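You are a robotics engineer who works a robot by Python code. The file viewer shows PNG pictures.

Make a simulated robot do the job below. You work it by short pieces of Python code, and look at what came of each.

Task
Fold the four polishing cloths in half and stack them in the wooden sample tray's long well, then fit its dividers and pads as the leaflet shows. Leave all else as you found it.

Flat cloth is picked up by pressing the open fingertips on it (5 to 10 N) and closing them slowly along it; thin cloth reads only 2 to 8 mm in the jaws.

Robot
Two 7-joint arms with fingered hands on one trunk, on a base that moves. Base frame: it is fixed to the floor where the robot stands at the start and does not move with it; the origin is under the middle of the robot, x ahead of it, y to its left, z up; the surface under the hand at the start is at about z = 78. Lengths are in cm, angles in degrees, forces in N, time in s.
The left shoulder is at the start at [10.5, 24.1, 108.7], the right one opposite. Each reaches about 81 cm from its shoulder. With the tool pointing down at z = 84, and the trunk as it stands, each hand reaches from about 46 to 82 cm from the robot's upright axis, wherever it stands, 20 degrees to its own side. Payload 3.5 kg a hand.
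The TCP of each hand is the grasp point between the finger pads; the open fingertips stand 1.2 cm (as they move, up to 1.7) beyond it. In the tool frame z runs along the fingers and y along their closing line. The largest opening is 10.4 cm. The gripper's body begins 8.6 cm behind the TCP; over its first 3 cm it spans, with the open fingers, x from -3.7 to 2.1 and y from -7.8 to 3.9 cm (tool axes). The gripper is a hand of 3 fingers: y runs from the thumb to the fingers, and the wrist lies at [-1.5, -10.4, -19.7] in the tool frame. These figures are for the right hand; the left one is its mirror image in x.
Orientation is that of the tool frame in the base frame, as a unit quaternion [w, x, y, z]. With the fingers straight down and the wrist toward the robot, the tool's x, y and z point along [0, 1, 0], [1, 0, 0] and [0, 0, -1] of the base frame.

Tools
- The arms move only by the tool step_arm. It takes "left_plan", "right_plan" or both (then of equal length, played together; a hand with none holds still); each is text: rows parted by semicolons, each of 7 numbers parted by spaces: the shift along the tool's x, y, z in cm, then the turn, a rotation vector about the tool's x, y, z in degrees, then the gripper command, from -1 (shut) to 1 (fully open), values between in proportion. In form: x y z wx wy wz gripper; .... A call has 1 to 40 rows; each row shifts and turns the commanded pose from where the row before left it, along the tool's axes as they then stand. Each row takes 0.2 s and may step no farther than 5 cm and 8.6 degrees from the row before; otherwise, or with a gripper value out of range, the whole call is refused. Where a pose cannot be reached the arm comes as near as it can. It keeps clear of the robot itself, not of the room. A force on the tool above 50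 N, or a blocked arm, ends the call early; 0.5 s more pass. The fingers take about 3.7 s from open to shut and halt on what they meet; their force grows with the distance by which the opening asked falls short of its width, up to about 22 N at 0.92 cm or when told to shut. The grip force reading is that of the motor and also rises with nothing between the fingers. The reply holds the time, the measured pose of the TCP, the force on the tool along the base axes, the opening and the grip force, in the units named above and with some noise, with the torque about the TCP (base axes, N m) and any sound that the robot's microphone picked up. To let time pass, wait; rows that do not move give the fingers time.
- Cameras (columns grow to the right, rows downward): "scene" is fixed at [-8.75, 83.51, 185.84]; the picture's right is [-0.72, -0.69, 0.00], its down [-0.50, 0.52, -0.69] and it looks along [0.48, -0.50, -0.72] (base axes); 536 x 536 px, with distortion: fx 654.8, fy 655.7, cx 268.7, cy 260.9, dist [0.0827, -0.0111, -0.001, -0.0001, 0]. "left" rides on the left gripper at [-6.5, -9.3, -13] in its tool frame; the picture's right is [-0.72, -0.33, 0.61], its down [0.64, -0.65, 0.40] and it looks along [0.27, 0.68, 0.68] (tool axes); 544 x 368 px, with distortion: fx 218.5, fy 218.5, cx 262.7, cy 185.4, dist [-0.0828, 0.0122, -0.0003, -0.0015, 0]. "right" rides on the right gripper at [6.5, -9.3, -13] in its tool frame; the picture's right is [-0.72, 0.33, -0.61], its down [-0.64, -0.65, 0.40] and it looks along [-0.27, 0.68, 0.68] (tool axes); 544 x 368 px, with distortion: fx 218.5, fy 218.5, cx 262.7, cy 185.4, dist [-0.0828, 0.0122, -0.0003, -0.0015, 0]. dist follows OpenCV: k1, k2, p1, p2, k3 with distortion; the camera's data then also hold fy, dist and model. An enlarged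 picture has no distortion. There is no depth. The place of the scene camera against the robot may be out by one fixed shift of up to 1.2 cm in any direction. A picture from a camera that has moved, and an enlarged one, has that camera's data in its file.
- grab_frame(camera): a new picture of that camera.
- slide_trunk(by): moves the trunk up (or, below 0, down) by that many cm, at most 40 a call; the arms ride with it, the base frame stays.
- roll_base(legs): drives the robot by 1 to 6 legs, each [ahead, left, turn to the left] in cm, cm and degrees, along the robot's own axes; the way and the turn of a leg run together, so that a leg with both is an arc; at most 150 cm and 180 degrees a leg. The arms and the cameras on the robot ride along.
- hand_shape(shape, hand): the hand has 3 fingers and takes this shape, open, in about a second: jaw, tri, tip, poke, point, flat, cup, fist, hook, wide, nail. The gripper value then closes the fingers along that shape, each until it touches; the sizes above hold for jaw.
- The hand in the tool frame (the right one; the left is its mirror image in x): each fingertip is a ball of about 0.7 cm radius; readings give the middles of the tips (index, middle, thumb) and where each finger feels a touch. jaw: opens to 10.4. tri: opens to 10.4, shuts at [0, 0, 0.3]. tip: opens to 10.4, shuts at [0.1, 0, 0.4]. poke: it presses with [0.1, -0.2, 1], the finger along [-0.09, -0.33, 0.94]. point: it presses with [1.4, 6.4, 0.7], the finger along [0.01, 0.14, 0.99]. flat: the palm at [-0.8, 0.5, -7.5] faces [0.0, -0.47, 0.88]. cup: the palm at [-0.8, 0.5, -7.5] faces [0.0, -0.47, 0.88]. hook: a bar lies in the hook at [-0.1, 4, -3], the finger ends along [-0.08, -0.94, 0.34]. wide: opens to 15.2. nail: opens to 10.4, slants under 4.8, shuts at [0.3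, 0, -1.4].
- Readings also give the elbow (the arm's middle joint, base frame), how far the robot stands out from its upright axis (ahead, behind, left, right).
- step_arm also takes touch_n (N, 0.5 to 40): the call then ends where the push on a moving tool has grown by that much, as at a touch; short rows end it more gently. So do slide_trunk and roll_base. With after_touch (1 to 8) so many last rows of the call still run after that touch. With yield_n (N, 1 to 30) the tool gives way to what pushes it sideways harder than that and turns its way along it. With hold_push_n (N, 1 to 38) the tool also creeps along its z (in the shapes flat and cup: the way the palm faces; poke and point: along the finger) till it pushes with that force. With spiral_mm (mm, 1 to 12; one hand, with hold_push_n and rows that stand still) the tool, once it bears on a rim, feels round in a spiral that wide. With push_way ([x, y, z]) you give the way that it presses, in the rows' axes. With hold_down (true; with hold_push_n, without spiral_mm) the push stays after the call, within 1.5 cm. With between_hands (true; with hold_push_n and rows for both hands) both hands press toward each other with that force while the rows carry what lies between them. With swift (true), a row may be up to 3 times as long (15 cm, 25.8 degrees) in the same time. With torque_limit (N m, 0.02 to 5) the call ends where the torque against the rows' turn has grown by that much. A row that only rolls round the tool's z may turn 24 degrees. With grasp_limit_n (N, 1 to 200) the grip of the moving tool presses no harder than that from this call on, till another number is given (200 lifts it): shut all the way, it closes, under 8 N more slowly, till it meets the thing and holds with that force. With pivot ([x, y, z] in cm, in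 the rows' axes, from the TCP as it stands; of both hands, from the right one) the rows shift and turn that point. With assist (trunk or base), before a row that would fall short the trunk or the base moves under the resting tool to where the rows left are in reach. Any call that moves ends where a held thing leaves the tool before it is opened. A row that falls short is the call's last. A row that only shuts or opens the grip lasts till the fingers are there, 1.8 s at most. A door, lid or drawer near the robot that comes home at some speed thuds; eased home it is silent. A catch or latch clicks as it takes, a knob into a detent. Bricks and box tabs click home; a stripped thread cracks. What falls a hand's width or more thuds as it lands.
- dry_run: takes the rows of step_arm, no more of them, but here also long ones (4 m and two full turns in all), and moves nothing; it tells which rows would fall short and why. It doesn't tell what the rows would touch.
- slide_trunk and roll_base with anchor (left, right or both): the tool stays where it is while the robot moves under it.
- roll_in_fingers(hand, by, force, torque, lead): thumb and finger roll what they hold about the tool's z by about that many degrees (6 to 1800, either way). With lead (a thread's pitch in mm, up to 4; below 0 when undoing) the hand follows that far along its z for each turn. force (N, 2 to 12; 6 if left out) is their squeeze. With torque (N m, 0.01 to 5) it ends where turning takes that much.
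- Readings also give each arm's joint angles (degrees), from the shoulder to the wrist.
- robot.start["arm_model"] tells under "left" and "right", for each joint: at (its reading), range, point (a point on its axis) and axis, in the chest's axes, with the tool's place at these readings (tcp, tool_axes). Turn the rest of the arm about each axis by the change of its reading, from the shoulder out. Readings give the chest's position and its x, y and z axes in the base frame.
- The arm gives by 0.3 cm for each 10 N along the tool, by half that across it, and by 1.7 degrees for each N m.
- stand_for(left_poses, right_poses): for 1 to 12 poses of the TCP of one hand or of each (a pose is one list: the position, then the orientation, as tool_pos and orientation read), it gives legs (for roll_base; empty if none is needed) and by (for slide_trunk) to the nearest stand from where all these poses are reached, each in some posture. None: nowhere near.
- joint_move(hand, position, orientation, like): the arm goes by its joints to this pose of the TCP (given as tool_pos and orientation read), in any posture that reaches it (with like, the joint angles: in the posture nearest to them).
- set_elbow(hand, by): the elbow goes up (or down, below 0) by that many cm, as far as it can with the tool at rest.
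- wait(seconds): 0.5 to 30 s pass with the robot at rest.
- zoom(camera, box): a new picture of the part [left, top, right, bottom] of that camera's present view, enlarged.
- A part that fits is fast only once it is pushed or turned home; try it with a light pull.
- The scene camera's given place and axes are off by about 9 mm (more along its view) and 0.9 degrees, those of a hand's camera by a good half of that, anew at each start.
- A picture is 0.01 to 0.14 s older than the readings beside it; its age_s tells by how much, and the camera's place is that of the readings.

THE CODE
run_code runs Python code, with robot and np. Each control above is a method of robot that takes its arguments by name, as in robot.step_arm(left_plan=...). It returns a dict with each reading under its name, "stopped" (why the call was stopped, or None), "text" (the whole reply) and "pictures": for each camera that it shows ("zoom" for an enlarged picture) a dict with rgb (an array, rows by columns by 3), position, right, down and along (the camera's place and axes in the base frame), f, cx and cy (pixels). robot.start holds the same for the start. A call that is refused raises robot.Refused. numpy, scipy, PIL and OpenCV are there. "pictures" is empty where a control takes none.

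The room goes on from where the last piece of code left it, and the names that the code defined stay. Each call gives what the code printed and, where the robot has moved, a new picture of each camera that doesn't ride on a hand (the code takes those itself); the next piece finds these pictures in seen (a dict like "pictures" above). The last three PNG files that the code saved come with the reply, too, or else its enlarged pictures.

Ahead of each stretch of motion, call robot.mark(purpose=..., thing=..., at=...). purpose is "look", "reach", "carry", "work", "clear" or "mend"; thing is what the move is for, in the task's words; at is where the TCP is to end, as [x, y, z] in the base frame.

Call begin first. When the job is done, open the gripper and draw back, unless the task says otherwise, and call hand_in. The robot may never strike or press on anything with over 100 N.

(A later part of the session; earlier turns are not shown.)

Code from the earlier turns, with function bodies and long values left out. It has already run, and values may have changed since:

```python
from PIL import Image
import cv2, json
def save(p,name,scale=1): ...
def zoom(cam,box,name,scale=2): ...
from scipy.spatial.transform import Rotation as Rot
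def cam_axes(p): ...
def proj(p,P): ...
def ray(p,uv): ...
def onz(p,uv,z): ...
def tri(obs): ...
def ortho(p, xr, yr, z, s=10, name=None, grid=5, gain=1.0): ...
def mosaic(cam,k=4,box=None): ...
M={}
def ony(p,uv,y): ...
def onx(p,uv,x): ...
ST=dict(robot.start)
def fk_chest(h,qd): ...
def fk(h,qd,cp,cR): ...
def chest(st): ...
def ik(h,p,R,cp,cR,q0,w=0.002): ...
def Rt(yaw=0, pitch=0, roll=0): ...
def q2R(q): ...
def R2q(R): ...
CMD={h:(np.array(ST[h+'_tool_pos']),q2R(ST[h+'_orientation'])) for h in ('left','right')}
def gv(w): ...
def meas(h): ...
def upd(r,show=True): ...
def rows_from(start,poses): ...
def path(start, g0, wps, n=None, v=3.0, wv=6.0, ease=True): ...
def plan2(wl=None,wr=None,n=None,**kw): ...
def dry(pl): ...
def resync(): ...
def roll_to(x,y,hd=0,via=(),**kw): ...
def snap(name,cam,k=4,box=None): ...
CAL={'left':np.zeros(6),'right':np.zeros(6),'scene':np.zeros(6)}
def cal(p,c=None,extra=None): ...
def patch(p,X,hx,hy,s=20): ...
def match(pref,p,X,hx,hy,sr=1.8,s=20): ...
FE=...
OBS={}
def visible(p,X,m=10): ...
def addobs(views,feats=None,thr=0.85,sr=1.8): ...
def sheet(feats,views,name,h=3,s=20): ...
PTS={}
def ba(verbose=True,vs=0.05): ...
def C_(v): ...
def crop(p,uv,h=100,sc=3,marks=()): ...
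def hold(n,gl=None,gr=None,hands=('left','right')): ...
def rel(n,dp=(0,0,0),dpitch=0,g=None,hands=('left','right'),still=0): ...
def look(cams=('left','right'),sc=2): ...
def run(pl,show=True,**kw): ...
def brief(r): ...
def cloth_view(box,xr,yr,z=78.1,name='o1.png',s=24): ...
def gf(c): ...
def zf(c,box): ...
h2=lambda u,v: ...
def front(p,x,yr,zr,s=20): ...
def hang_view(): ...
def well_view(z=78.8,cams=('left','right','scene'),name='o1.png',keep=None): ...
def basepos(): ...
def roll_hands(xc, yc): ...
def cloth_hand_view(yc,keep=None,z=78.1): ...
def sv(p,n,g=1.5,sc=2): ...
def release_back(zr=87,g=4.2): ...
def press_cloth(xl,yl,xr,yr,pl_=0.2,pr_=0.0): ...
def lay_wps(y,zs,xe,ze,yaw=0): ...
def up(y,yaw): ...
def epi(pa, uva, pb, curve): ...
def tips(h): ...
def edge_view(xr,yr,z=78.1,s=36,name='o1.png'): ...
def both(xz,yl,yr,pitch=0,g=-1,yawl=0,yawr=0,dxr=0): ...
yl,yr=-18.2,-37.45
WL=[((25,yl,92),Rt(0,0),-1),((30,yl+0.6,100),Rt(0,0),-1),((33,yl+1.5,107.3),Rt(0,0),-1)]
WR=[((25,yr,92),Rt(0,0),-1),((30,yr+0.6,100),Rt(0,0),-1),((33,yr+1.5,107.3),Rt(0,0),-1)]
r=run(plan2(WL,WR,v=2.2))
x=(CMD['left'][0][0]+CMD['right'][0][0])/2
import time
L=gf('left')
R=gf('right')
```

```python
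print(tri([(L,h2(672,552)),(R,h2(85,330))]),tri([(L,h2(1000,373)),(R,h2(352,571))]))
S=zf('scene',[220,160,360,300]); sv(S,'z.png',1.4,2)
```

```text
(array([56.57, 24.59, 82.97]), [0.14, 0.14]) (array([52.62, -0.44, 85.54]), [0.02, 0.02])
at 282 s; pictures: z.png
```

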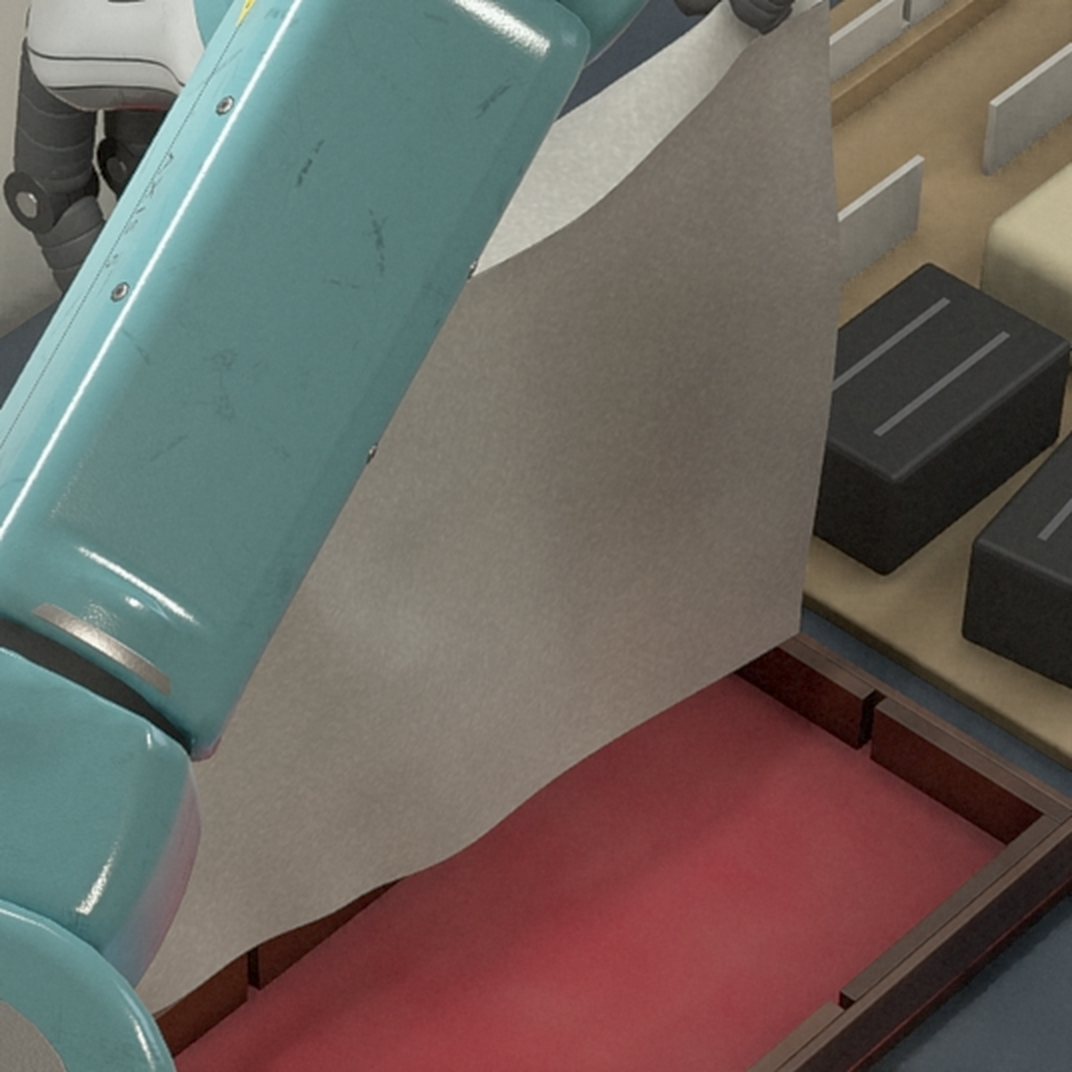

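```python
robot.mark(purpose="carry",thing="grey polishing cloth",at=[71.8,12,97.5])
yl,yr=21.5,2.25
WL,WR=both([(57.3,106.0),(59.6,103.8),(63.0,101.2),(67.5,98.8),(71.7,97.5)],yl,yr)
pl=plan2(WL,WR,v=1.1); dry(pl)
run(pl)
well_view(80.3,('left','right'))
S=zf('scene',[220,190,330,300]); sv(S,'z.png',1.4,2)
```

```text
every row is in reach
left fingertips at the last pose, as now bent (base frame): [[72.6, 21.0, 97.2], [72.2, 22.6, 97.4], [71.3, 21.4, 97.4]]
right fingertips at the last pose, as now bent (base frame): [[72.8, 2.9, 97.2], [72.5, 1.1, 97.2], [71.2, 2.4, 97.4]]
t 287.5 stopped: None base [-2.1, 10.84, -0.5]
  left [71.72, 21.53, 97.51] ypr [-0.2  0.2  0. ] F [-0.1, -0.3, 0.3] w 0.36 gf 21.9
  right [71.68, 2.27, 97.51] ypr [-0.2 -0.   0. ] F [-0.5, 0.5, 0.1] w 0.73 gf 21.8
   stops so far : 1
at 287 s; pictures: scene, o1.png, z.png
```

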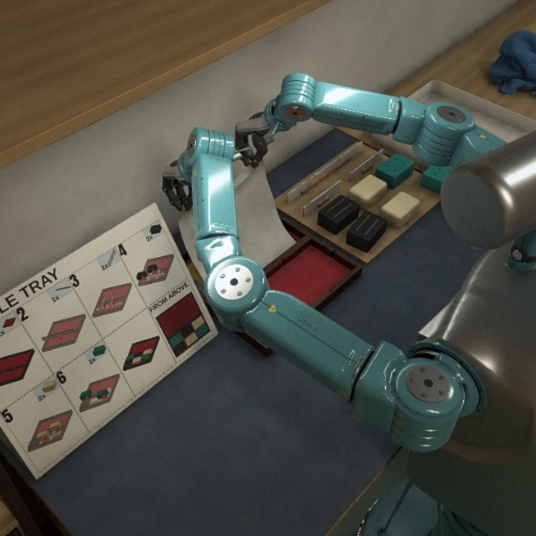

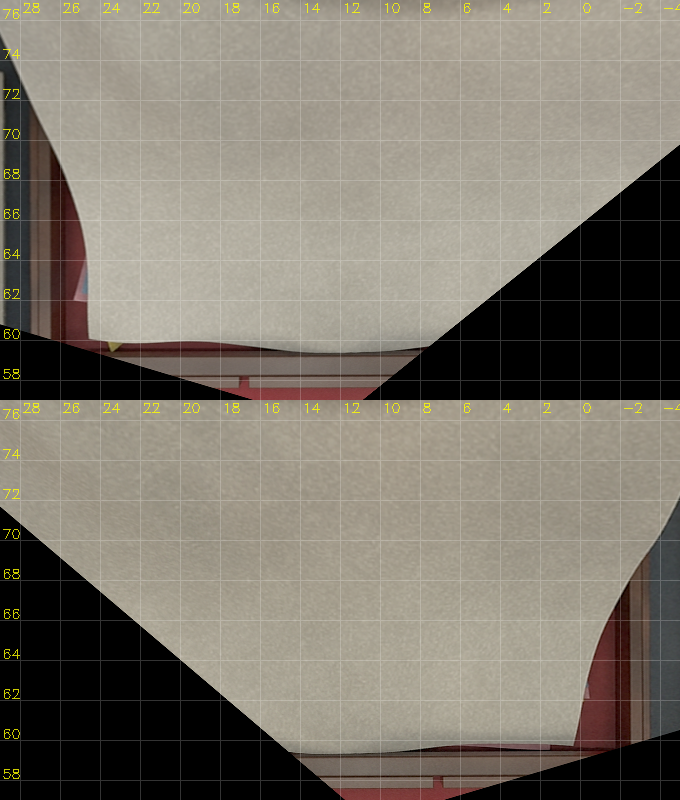

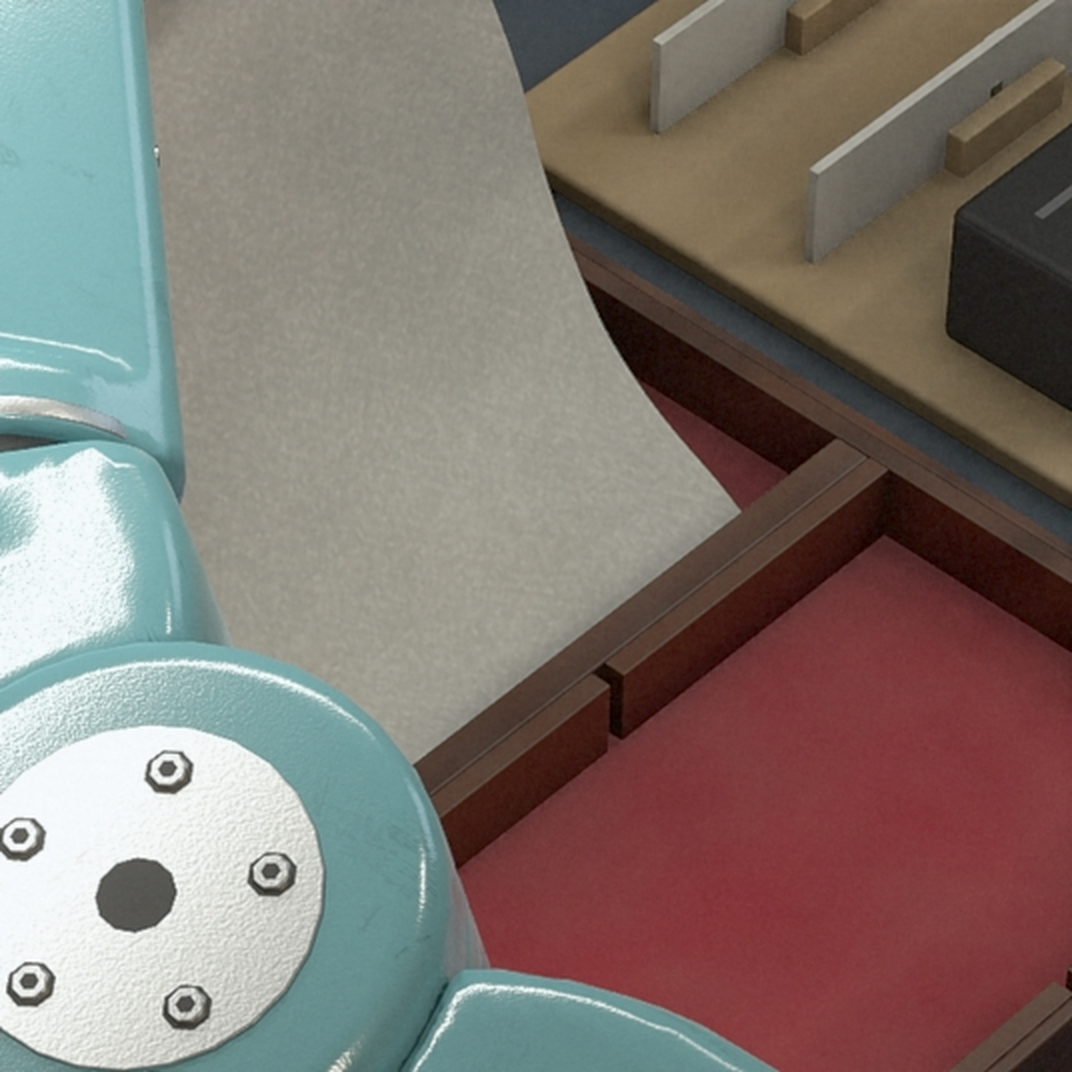

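```python
robot.mark(purpose="work",thing="fold the grey polishing cloth in half in the long well",at=[64.2,12.6,83.2])
WL,WR=both([(73.0,97.4)],yl,yr,dxr=0.2)
run(plan2(WL,WR,n=3),False)
well_view(80.3,('left','right'),name='o2.png')
xz=[(73.0,94.2),(71.3,91.2),(68.3,88.4),(65.7,85.7),(64.5,83.4)]
ys=[0.1,0.3,0.5,0.65,0.7]; P=[0,1,3,4,4]
WL=[((x,yl+d,z),Rt(0,p),-1) for (x,z),d,p in zip(xz,ys,P)]
WR=[((x,yr+d,z),Rt(0,p),-1) for (x,z),d,p in zip(xz,ys,P)]
run(plan2(WL,WR,v=1.2))
L=gf('left');R=gf('right')
sv(R,'r.png'); well_view(80.4,('left','right'))
```

```text
t 293.5 stopped: None base [-2.1, 10.84, -0.5]
  left [64.51, 22.21, 83.41] ypr [-0.1  3.8 -0.1] F [-0.1, -0.4, 0.4] w 0.36 gf 22.3
  right [64.47, 2.96, 83.37] ypr [-0.   3.6  0.1] F [0.2, 0.1, 0.3] w 0.73 gf 22.3
   stops so far : 1
at 294 s; pictures: scene, o2.png, r.png, o1.png
```

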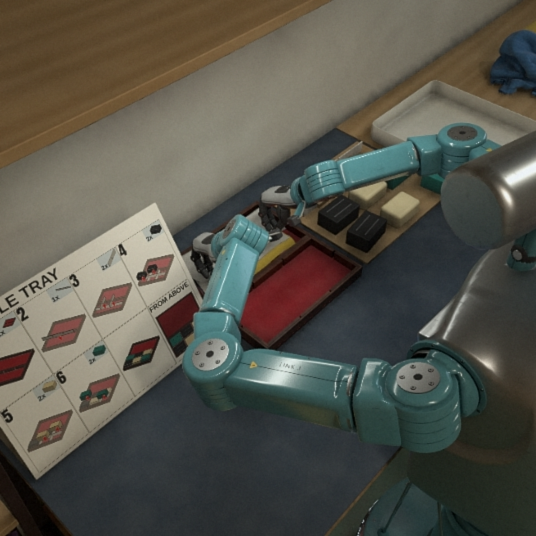

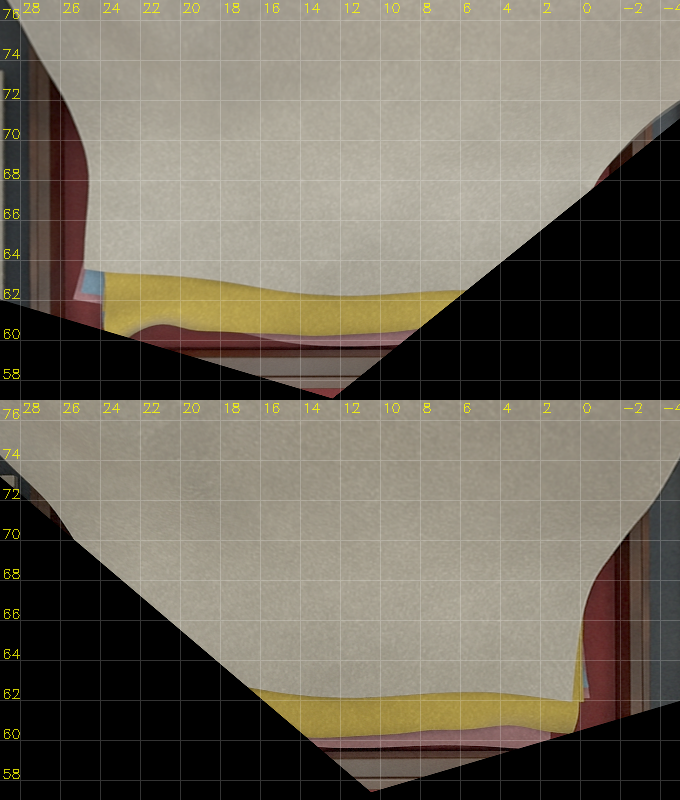

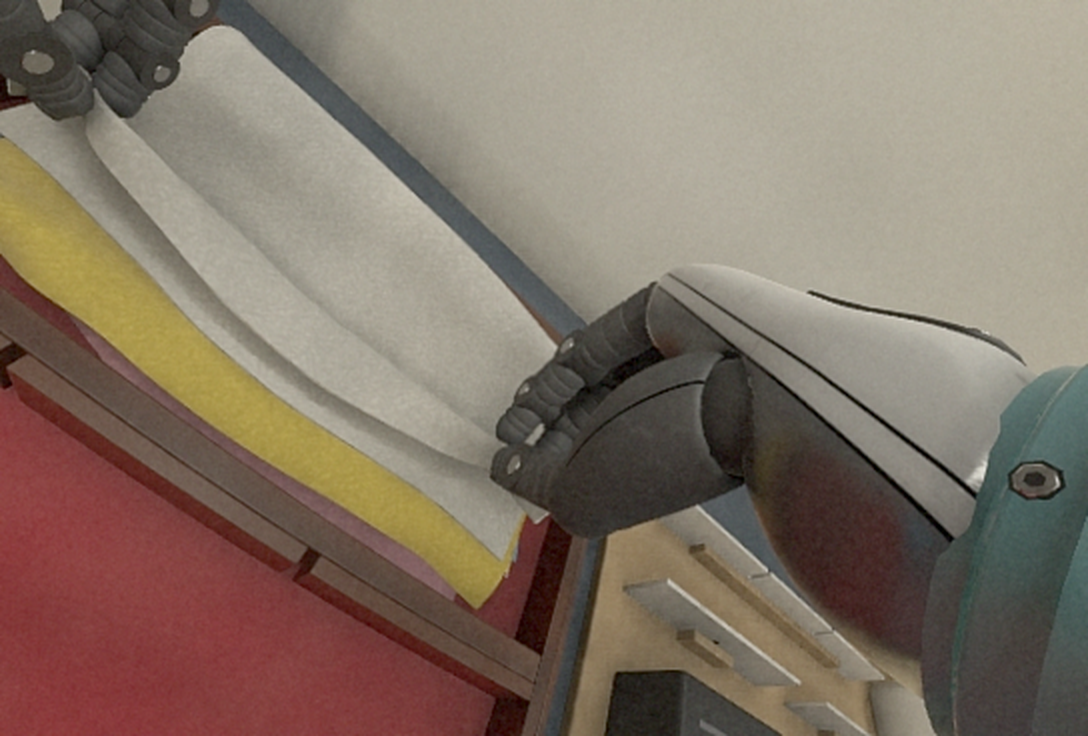

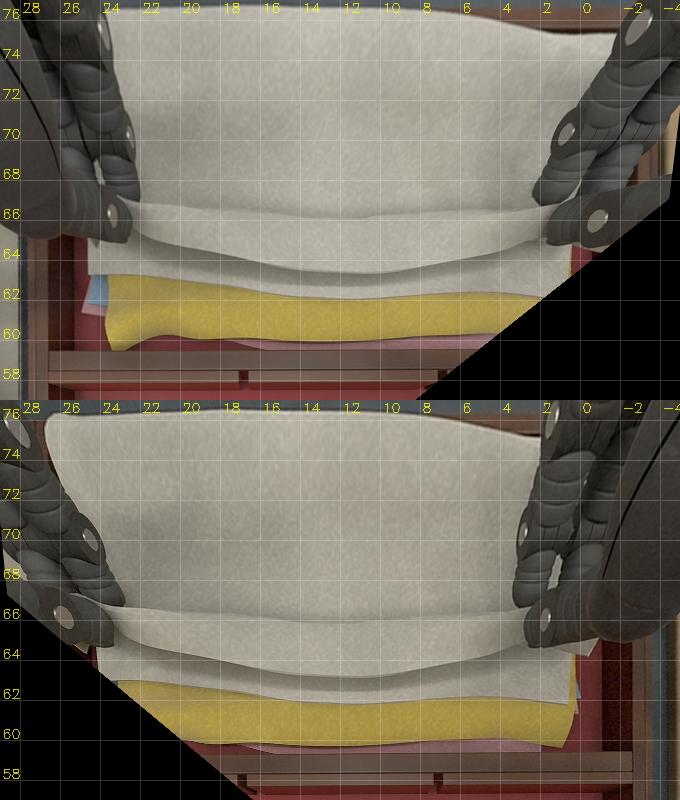

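```python
W={}
for h,dx in(('left',1.0),('right',0.2)):
    p,Rm=CMD[h]; q=p+[dx,0,-0.3]
    W[h]=[(p+np.array([dx*0.5,0,0.1]),Rm,-1),(q,Rm,-1),(q,Rm,-1)]+[(q,Rm,gv(1.0))]*2+[(q+[0,0,0.2],Rm,gv(2.0))]*2+[(q+[0,0,1.8],Rm,gv(2.2))]
    W[h]+=path((W[h][-1][0],Rm),gv(2.2),[(q+[-1.5,0,5.0],Rm,gv(2.2)),(np.array([58,q[1],93.]),Rt(),gv(2.2))],n=8)
run(W)
L=gf('left');R=gf('right')
sv(L,'l.png');sv(R,'r.png'); well_view(80.6,('left','right'))
```

```text
t 298.1 stopped: None base [-2.1, 10.84, -0.5]
  left [58.02, 22.22, 93.05] ypr [-0.1  0.  -0.2] F [0.2, -0.3, 0.5] w 2.08 gf 0.1
  right [57.96, 2.94, 92.97] ypr [-0.2 -0.2 -0.2] F [0.2, 0.2, -0.3] w 2.21 gf 0.0
   stops so far : 1
at 298 s; pictures: scene, l.png, r.png, o1.png
```

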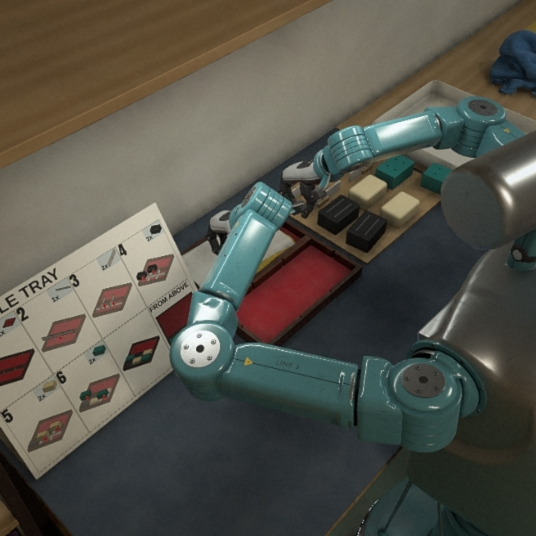

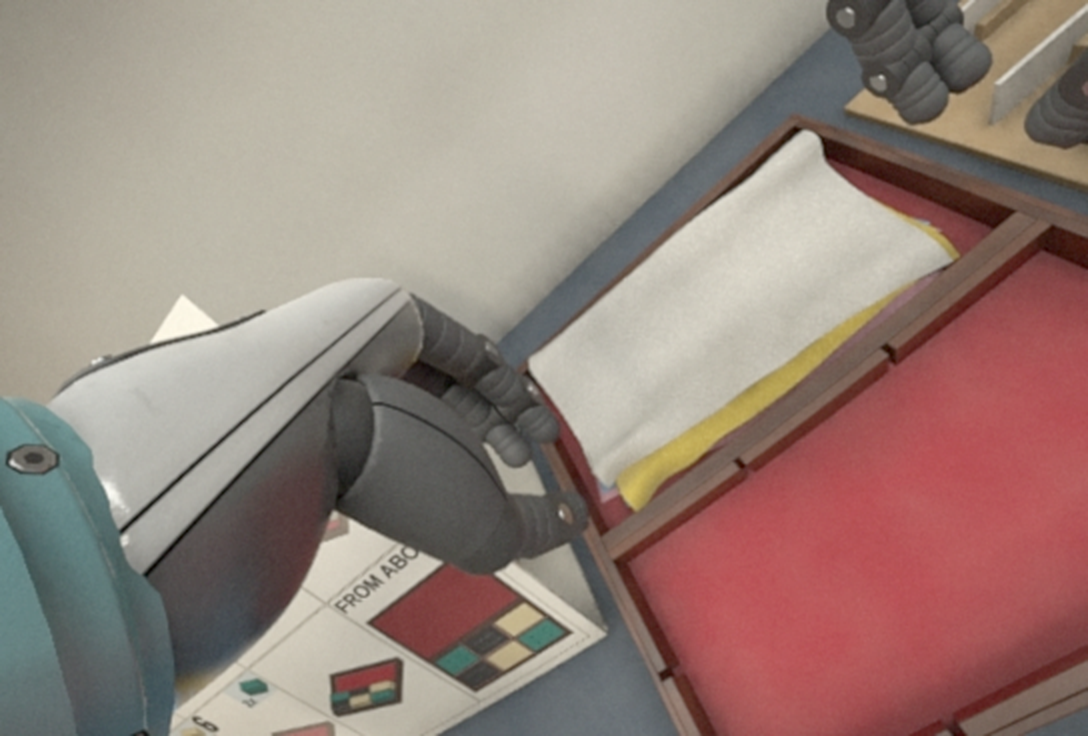

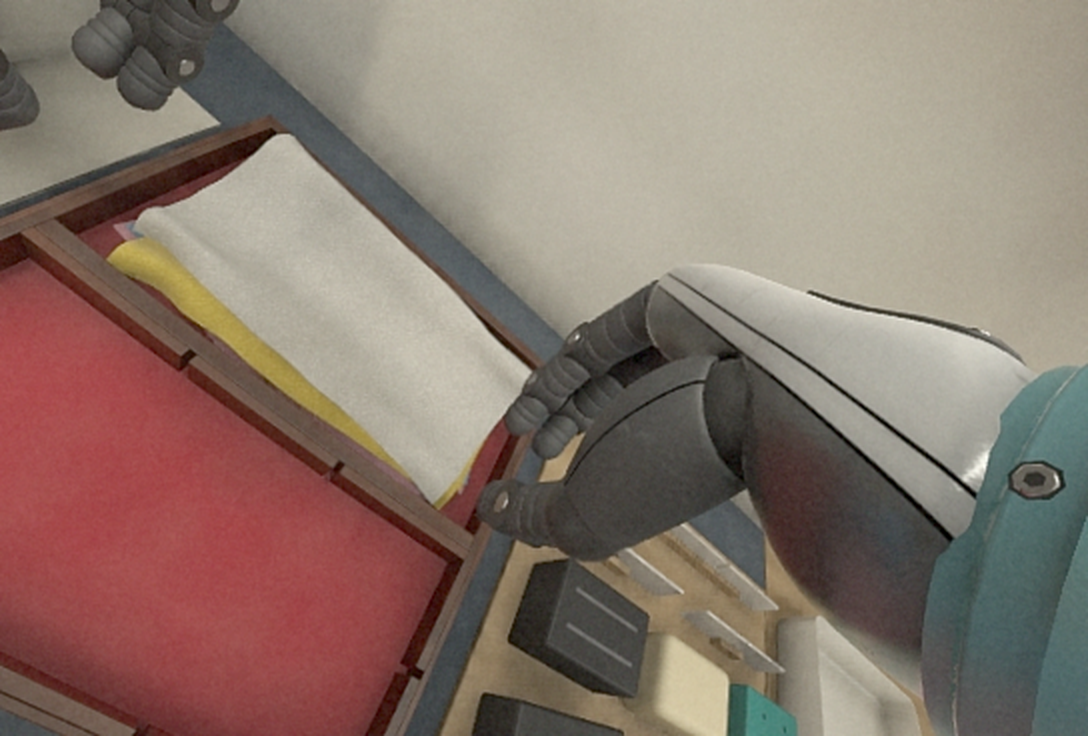

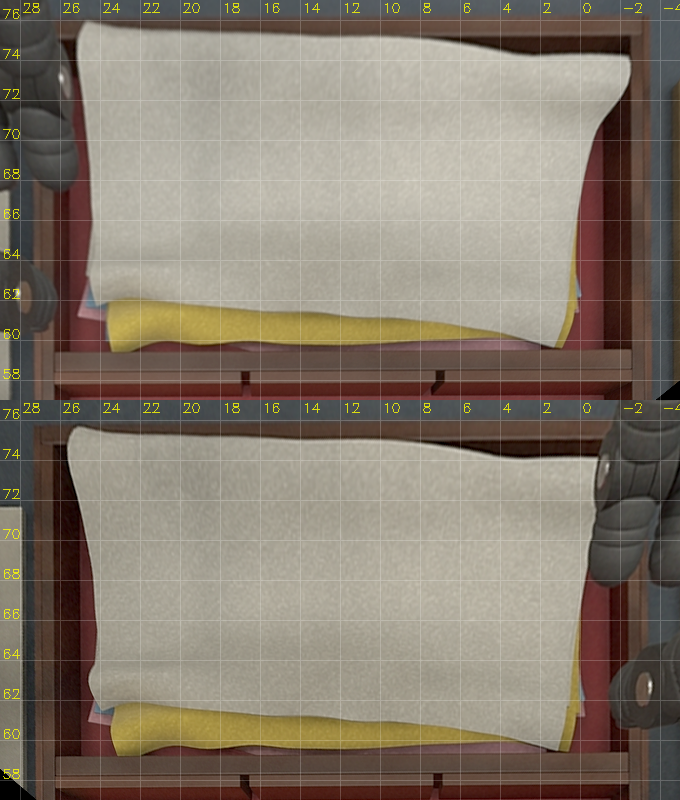

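```python
snap('L4','left',4); snap('R4','right',4)
for f in FE: print(f,np.round(PTS.get(f,FE[f][0]),2),FE[f][1:],[v for (ff,v) in OBS if ff==f])
print(CAL)
print({k:(v['cam'],v['rgb'].shape,v.get('t')) for k,v in M.items()})
```

```text
g1 [ 59.04 -35.34  82.91] (2.1, 3.2, 'R0') ['R0', 'S0', 'L1', 'R1', 'S2']
g2 [ 48.13 -40.75  82.91] (3.0, 2.1, 'R0') ['R0', 'S0', 'R1']
k1 [ 58.67 -13.01  82.92] (2.0, 3.8, 'L0') ['L0', 'R0', 'S0', 'L1', 'R1', 'L2', 'S2']
k2 [ 50.06 -12.93  82.93] (2.0, 3.8, 'L0') ['L0', 'R0', 'S0', 'L1', 'R1', 'L2', 'S2']
txtR [66.9   4.24 78.69] (1.6, 3, 'L0') ['L0', 'R0', 'L1', 'R1', 'S1', 'L2', 'R2', 'S2']
txtM [66.87  9.72 78.68] (1.6, 3, 'L0') ['L0', 'R0', 'R1', 'L2', 'R2', 'S2']
txtL [67.88 19.64 78.68] (1.6, 3, 'S1') ['S1', 'S0', 'R2', 'S2']
bNL [45.07 -6.7  78.61] (1.0, 1.0, 'L0') ['L0', 'R0', 'S0', 'L1', 'R1', 'L2', 'R2', 'S2']
bFL [74.86 -6.5  78.65] (1.0, 1.0, 'L0') ['L0', 'R0', 'L1', 'R1', 'S1', 'L2', 'R2', 'S2']
pinkFR [ 41.64 -12.1   78.13] (1.5, 1.5, 'L1') ['L1', 'S0', 'R1', 'L2', 'R2', 'S2']
greyFL [ 41.88 -15.94  78.1 ] (1.5, 1.5, 'R0') ['R0', 'S0', 'L1', 'R1', 'R2', 'S2']
greyFR [ 41.63 -40.74  78.16] (1.2, 1.2, 'R0') ['R0', 'S0', 'R1', 'S1', 'R2', 'S2']
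greyNR [ 16.3 -40.5  78.1] (1.5, 1.5, 'R1') ['R1']
pinkFL [42.5  12.98 78.05] (1.5, 1.5, 'S1') ['S1', 'S0', 'R2', 'S2']
blueFL [41.83 41.58 77.65] (1.5, 1.5, 'S1') ['S1', 'S0', 'L1', 'S2']
yelFR [41.   44.93 77.73] (1.5, 1.5, 'S1') ['S1', 'S0', 'L1']
{'left': array([-0.39, -0.4 , -0.02,  0.25,  0.48,  0.56]), 'right': array([-0.18,  0.12, -0.06,  0.09, -0.24, -0.36]), 'scene': array([ 1.27,  1.49,  1.81,  0.51,  0.1 , -0.14])}
{'L0': ('left', (1730, 1688, 3), None), 'R0': ('right', (1696, 1512, 3), None), 'S0': ('scene', (2123, 2125, 3), None), 'L1': ('left', (1730, 2530, 3), 1.8), 'R1': ('right', (1730, 2530, 3), 1.8), 'S1': ('scene', (2123, 2125, 3), 1.8), 'L2': ('left', (1730, 2530, 3), 9.8), 'R2': ('right', (1730, 2530, 3), 9.8), 'S2': ('scene', (1353, 1453, 3), 9.8), 'S3': ('scene', (678, 818, 3), 52.4), 'L4': ('left', (1730, 2530, 3), 298.1), 'R4': ('right', (1730, 2530, 3), 298.1)}
at 298 s; pictures: 1516_zoom.png, 1517_zoom.png, 1518_zoom.png
```

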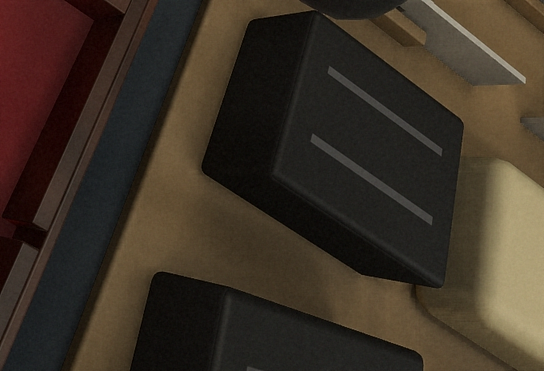

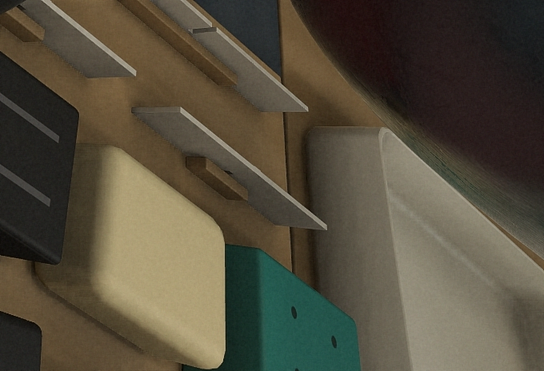

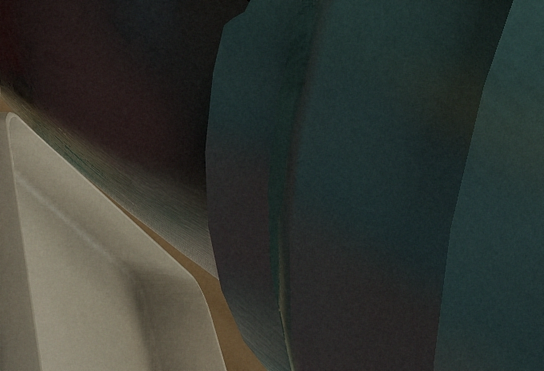

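```python
ims=[ortho(C_(v),(42.5,60.5),(-4,28.5),81.0,32,None,grid=1,gain=2.0) for v in('L4','R4')]
Image.fromarray(ims[0]).save('a.png'); Image.fromarray(ims[1]).save('b.png')
snap('S4','scene',6,[200,120,470,370])
ortho(C_('S4'),(42.5,60.5),(-4,28.5),81.0,32,'c.png',grid=1,gain=2.0);
```

```text
at 298 s; pictures: a.png, b.png, c.png
```

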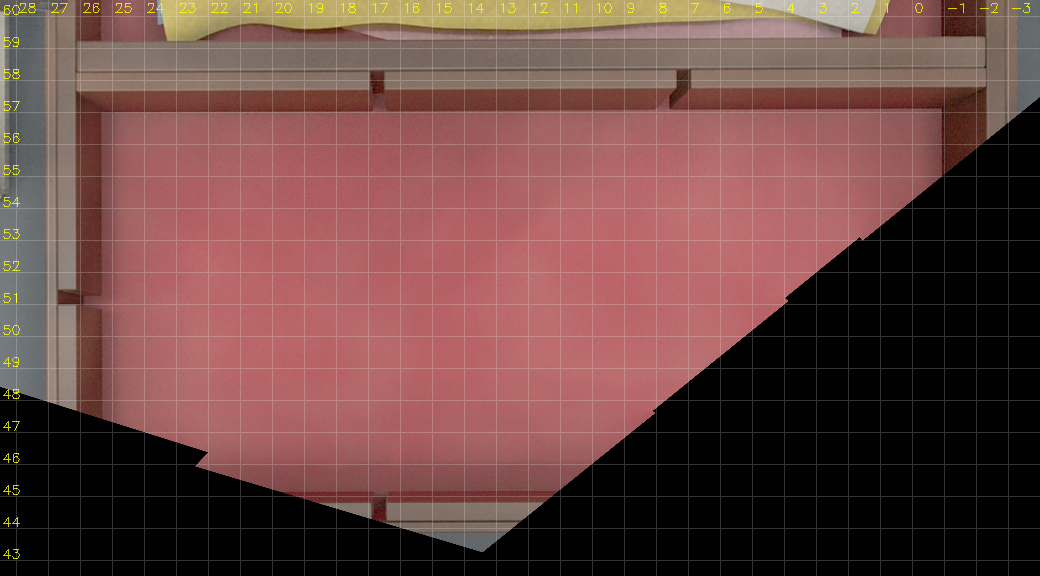

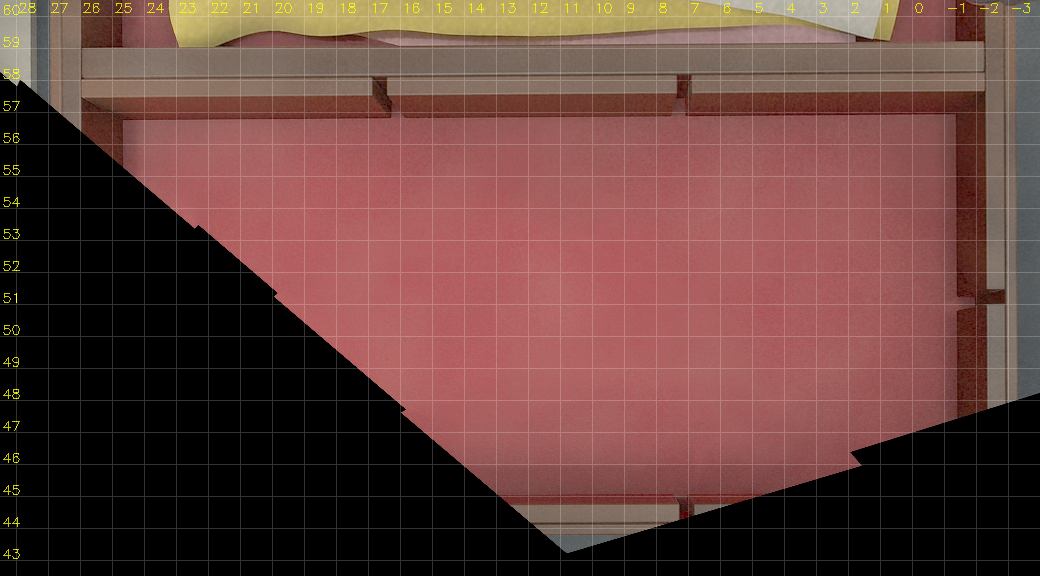

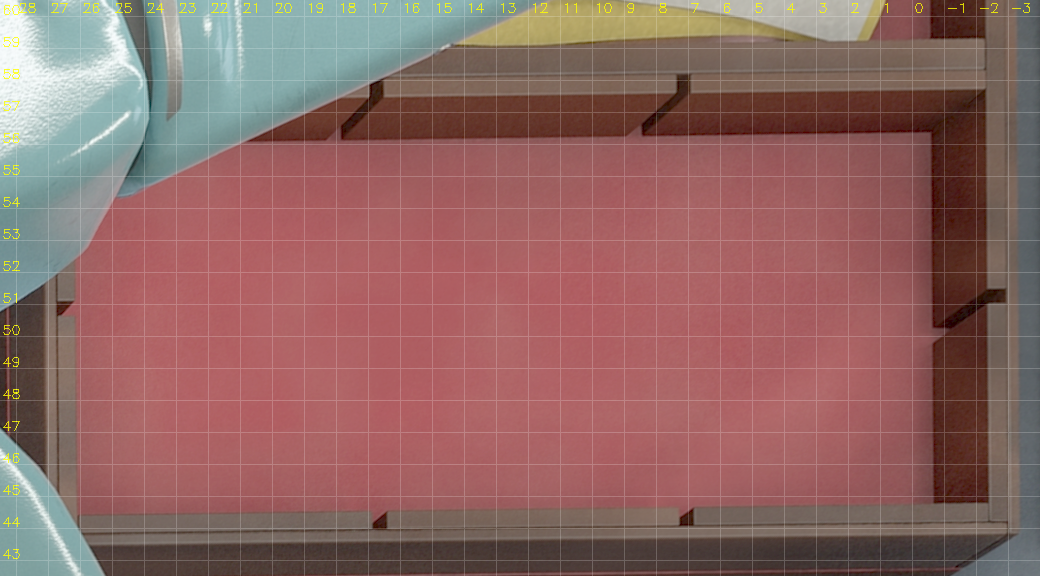

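```python
def P7(p,R): return [float(a) for a in p]+[float(a) for a in R2q(R)]
poses=[P7((71.7,-24,80.3),Rt()),P7((51.2,11.9,80.5),Rt()),P7((65.7,-33,80.5),Rt()),P7((51.2,16.7,80.5),Rt(90)),P7((51.2,7.1,80.5),Rt(90)),P7((47.9,21.5,83),Rt()),P7((54.5,21.5,83),Rt()),P7((47.8,-40.5,82),Rt(95)),P7((47.9,2.3,83),Rt()),P7((50,-13,82),Rt(8))]
r=robot.stand_for(right_poses=poses); print(r['text'])
```

```text
legs: [[7.5, -7.5, 0.0], [0.0, 0.0, 30.0]]
by: 10.0
at 298 s; pictures: scene
```

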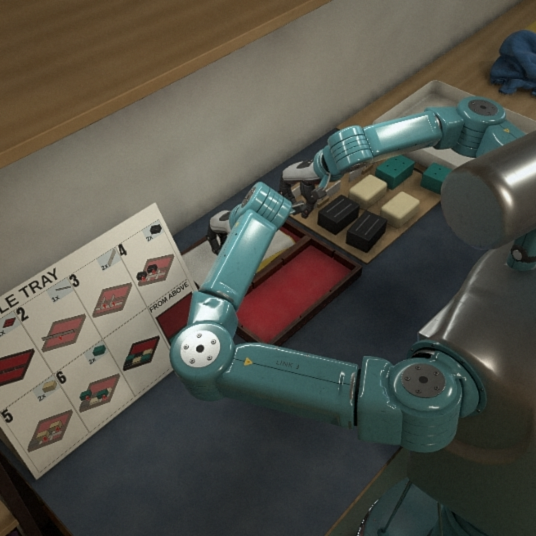

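```python
cp0,cR0=chest(ST); b0=np.array(ST['robot x, y, heading'])
def chest_at(bx,by,hd=0,dz=0):
    Rz0=Rot.from_euler('z',b0[2],degrees=True).as_matrix(); Rz=Rot.from_euler('z',hd,degrees=True).as_matrix()
    loc=Rz0.T@(cp0-[b0[0],b0[1],0]); return Rz@loc+[bx,by,dz],Rz@Rz0.T@cR0
T={'LDpick':((71.7,-24,80.3),0),'LDpl':((51.2,11.9,80.5),0),'S1pick':((65.7,-15,80.5),0),'S2pick':((65.7,-33,80.5),0),'S1pl':((51.2,16.7,80.5),90),'S2pl':((51.2,7.1,80.5),90),'NL':((47.9,21.5,83),0),'FL':((54.5,21.5,83),0),'g2':((47.8,-40.5,82),95),'g2b':((47.8,-40.5,82),-85),'NR':((47.9,2.3,83),0),'k2':((50,-13,82),8),'cr':((49,-24,82),0)}
q0=np.array(ST['right_joint angles'])
for B in [(0,0,0),(0,-5,0),(0,4,0),(2,0,10),(0,0,15)]:
    cp,cR=chest_at(*B); out=[]
    for k,(p,yw) in T.items():
        q,e=ik('right',np.array(p),Rt(yw),cp,cR,q0); out.append('%s %.1f'%(k,e))
    print(B,out)
cp,cR=chest_at(0,0,0)
for k,(p,yw) in T.items():
    q,e=ik('right',np.array(p),Rt(yw),cp,cR,q0); print(k,q.round(),round(e,2),fk('right',q,cp,cR)[2][3].round())
```

```text
(0, 0, 0) ['LDpick 0.0', 'LDpl 0.0', 'S1pick 0.0', 'S2pick 0.0', 'S1pl 0.0', 'S2pl 0.0', 'NL 2.7', 'FL 3.3', 'g2 0.0', 'g2b 0.0', 'NR 0.0', 'k2 0.0', 'cr 0.0']
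(0, -5, 0) ['LDpick 0.0', 'LDpl 0.0', 'S1pick 0.0', 'S2pick 0.0', 'S1pl 0.0', 'S2pl 0.0', 'NL 6.7', 'FL 7.3', 'g2 0.0', 'g2b 0.0', 'NR 0.0', 'k2 0.0', 'cr 0.0']
(0, 4, 0) ['LDpick 0.0', 'LDpl 0.0', 'S1pick 0.0', 'S2pick 0.0', 'S1pl 0.0', 'S2pl 0.0', 'NL 0.0', 'FL 0.1', 'g2 0.0', 'g2b 0.0', 'NR 0.0', 'k2 0.0', 'cr 0.0']
(2, 0, 10) ['LDpick 0.0', 'LDpl 0.0', 'S1pick 0.0', 'S2pick 0.0', 'S1pl 0.0', 'S2pl 0.0', 'NL 0.0', 'FL 0.0', 'g2 0.0', 'g2b 0.0', 'NR 0.0', 'k2 0.0', 'cr 1.4']
(0, 0, 15) ['LDpick 0.0', 'LDpl 0.0', 'S1pick 0.0', 'S2pick 0.0', 'S1pl 0.0', 'S2pl 0.0', 'NL 0.0', 'FL 0.0', 'g2 0.0', 'g2b 0.0', 'NR 0.0', 'k2 0.0', 'cr 1.1']
LDpick [ 92.  34. -88.  68.  58. -54.  44.] 0.0 [ 37. -39. 104.]
LDpl [ 92.  -8. -95.  85.  42. -88.  95.] 0.0 [ 40. -17. 103.]
S1pick [ 93.  32. -91.  87.  48. -65.  65.] 0.0 [ 37. -38. 104.]
S2pick [ 92.  53. -89.  85.  59. -51.  43.] 0.0 [ 31. -47. 105.]
S1pl [ 83.  -7. -76.  62.  81. -61. -29.] 0.0 [ 39. -18.  99.]
S2pl [ 82.  11. -76.  81.  84. -62. -27.] 0.0 [ 39. -28.  98.]
NL [ 90. -20. -90.  76.  40. -91.  94.] 2.69 [ 37. -11. 103.]
FL [ 93. -20. -90.  64.  42. -82.  86.] 3.27 [ 38. -11. 104.]
g2 [ 72.  70. -60.  80. 117. -87. -89.] 0.0 [ 22. -52. 103.]
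g2b [  92.   64.  -90.  115.   55. -110.  134.] 0.0 [ 26. -50. 106.]
NR [ 94.  10. -93. 112.  43. -96. 100.] 0.0 [ 40. -27. 104.]
k2 [ 92.  44. -93. 127.  41. -78.  80.] 0.0 [ 34. -43. 104.]
cr [ 92.  64. -93. 132.  41. -72.  77.] 0.0 [ 26. -50. 106.]
at 298 s; pictures: none, as the robot has not moved
```

```python
cp,cR=chest_at(0,4.5,0)
S=gf('scene'); im=np.ascontiguousarray(S['rgb'].astype(np.uint8)); im=cv2.resize(im,None,fx=2,fy=2)
ql=np.array(ST['left_joint angles'])
for (p,yw),col in zip([((28,43,88),25),((30,48,87),10),((24,47,88),40),((33,45,86),0)],[(255,0,0),(0,255,0),(0,128,255),(255,255,0)]):
    q,e=ik('left',np.array(p),Rt(yw),cp,cR,ql); P,Rm,pts=fk('left',q,cp,cR); print(p,q.round(),round(e,2),pts[3].round(),pts[5].round())
    uv=(proj(S,np.vstack([pts[[1,3,5]],P]))*2).astype(int)
    for i in range(3): cv2.line(im,tuple(map(int,uv[i])),tuple(map(int,uv[i+1])),col,3)
Image.fromarray(im).save('a.png')
```

```text
(28, 43, 88) [ 98. 126. -88. 141.  75. -60.  44.] 9.06 [ -4.  55. 110.] [ 23.  50. 109.]
(30, 48, 87) [ 95. 131. -92. 141.  75. -46.  25.] 2.83 [ -7.  53. 112.] [ 21.  51. 107.]
(24, 47, 88) [ 86. 139. -85. 141.  75. -50.  49.] 8.95 [ -9.  50. 116.] [ 18.  52. 109.]
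(33, 45, 86) [ 91. 122. -91. 141.  72. -44.  26.] 2.36 [ -3.  55. 112.] [ 24.  49. 106.]
at 298 s; pictures: a.png
```

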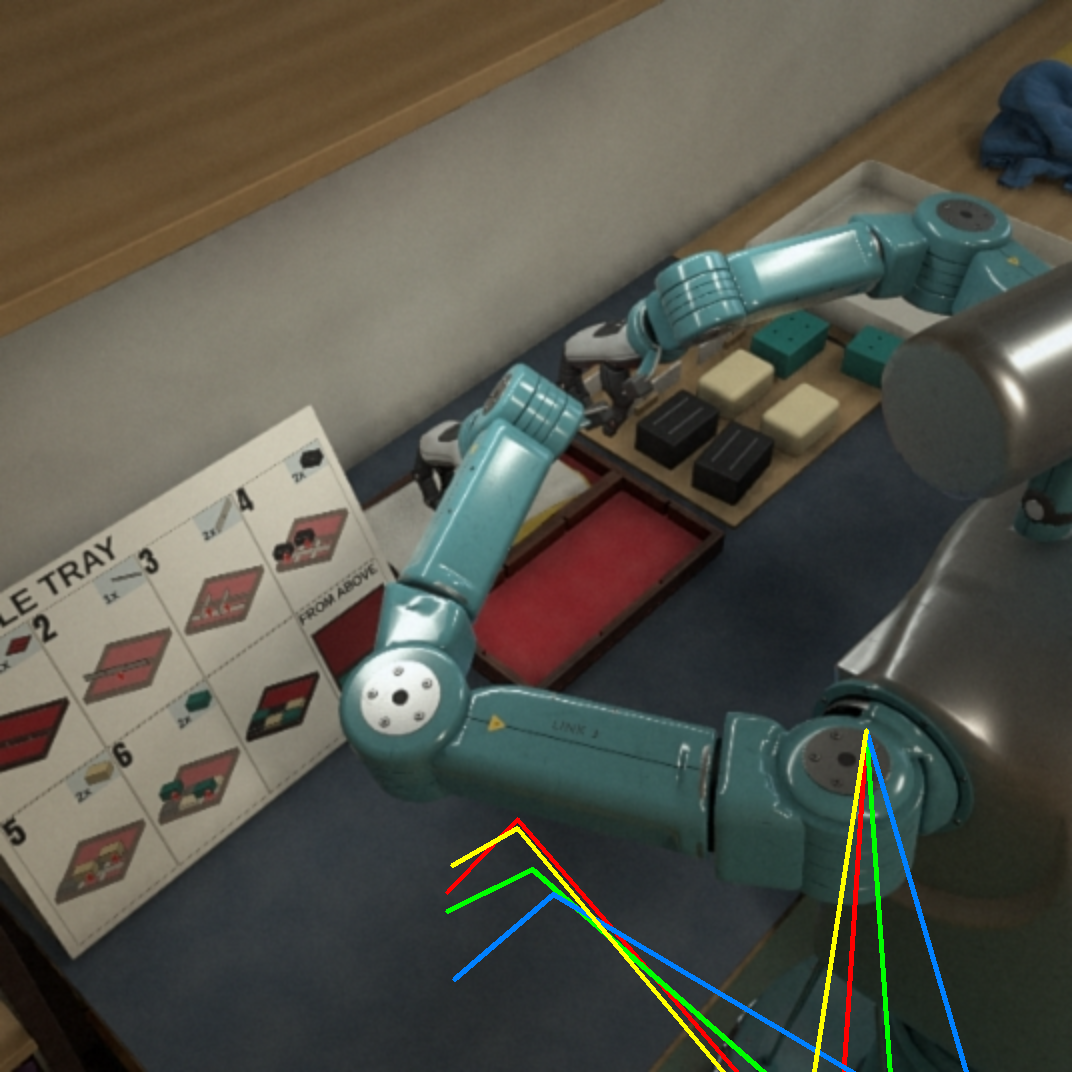

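```python
for (p,yw) in [((41,44,88),-25),((42,43,88),-35)]:
    q,e=ik('left',np.array(p),Rt(yw),cp,cR,ql); P,Rm,pts=fk('left',q,cp,cR); print(p,q.round(),round(e,2),pts[3].round(),pts[5].round(),(proj(S,pts[5])*2).round())
robot.mark(purpose="reach",thing="long divider",at=[71.7,-24,86])
roll_to(0,4.5)
g=gv(2.2)
pl=plan2([((47,26,92),Rt(-8),g),((41,44,88),Rt(-25),g)],[((66,-14,91),Rt(0),g),((71.7,-24,86),Rt(0),g)],v=2.8)
dry(pl)
```

```text
(41, 44, 88) [ 99. 105. -89. 129.  90. -50.  -2.] 0.0 [  6.  58. 109.] [ 32.  50. 108.] [425. 747.]
(42, 43, 88) [100. 101. -89. 124.  98. -51. -16.] 0.0 [  8.  58. 109.] [ 34.  50. 108.] [399. 733.]
t 299.4 stopped: None base [0.28, 4.56, -0.4]
  left [59.94, 16.4, 93.03] ypr [ 0.3 -0.  -0.2] F [0.1, -0.1, 0.2] w 2.08 gf 0.2
  right [60.08, -2.89, 92.93] ypr [ 0.4 -0.2 -0.1] F [-0.1, 0.2, -0.2] w 2.21 gf 0.1
   stops so far : 1
every row is in reach
left fingertips at the last pose, as now bent (base frame): [[42.4, 42.7, 87.6], [43.1, 44.3, 87.6], [39.3, 44.8, 87.7]]
right fingertips at the last pose, as now bent (base frame): [[73.5, -23.4, 85.7], [73.5, -25.1, 85.7], [69.8, -24.0, 85.7]]
at 299 s; pictures: scene
```

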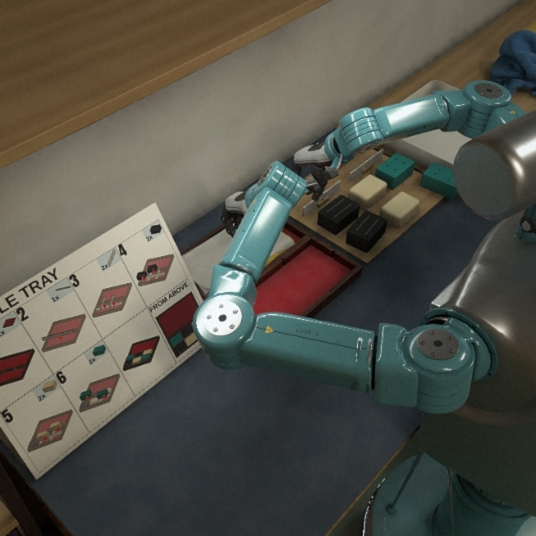

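```python
snap('L5','left',4); snap('R5','right',4)
run(pl)
snap('L6','left',4); snap('R6','right',4); snap('S6','scene',6,[200,120,470,370])
L=gf('left');R=gf('right')
sv(L,'l.png');sv(R,'r.png')
```

```text
t 303.1 stopped: None base [0.29, 4.53, -0.4]
  left [41.03, 44.01, 87.97] ypr [-25.1  -0.2   0.1] F [0.1, -0.4, 0.4] w 2.08 gf 0.1
  right [71.68, -24.02, 86.01] ypr [-0.1 -0.2 -0.1] F [-0.1, 0.0, 0.1] w 2.21 gf 0.0
   stops so far : 1
at 303 s; pictures: scene, l.png, r.png
```

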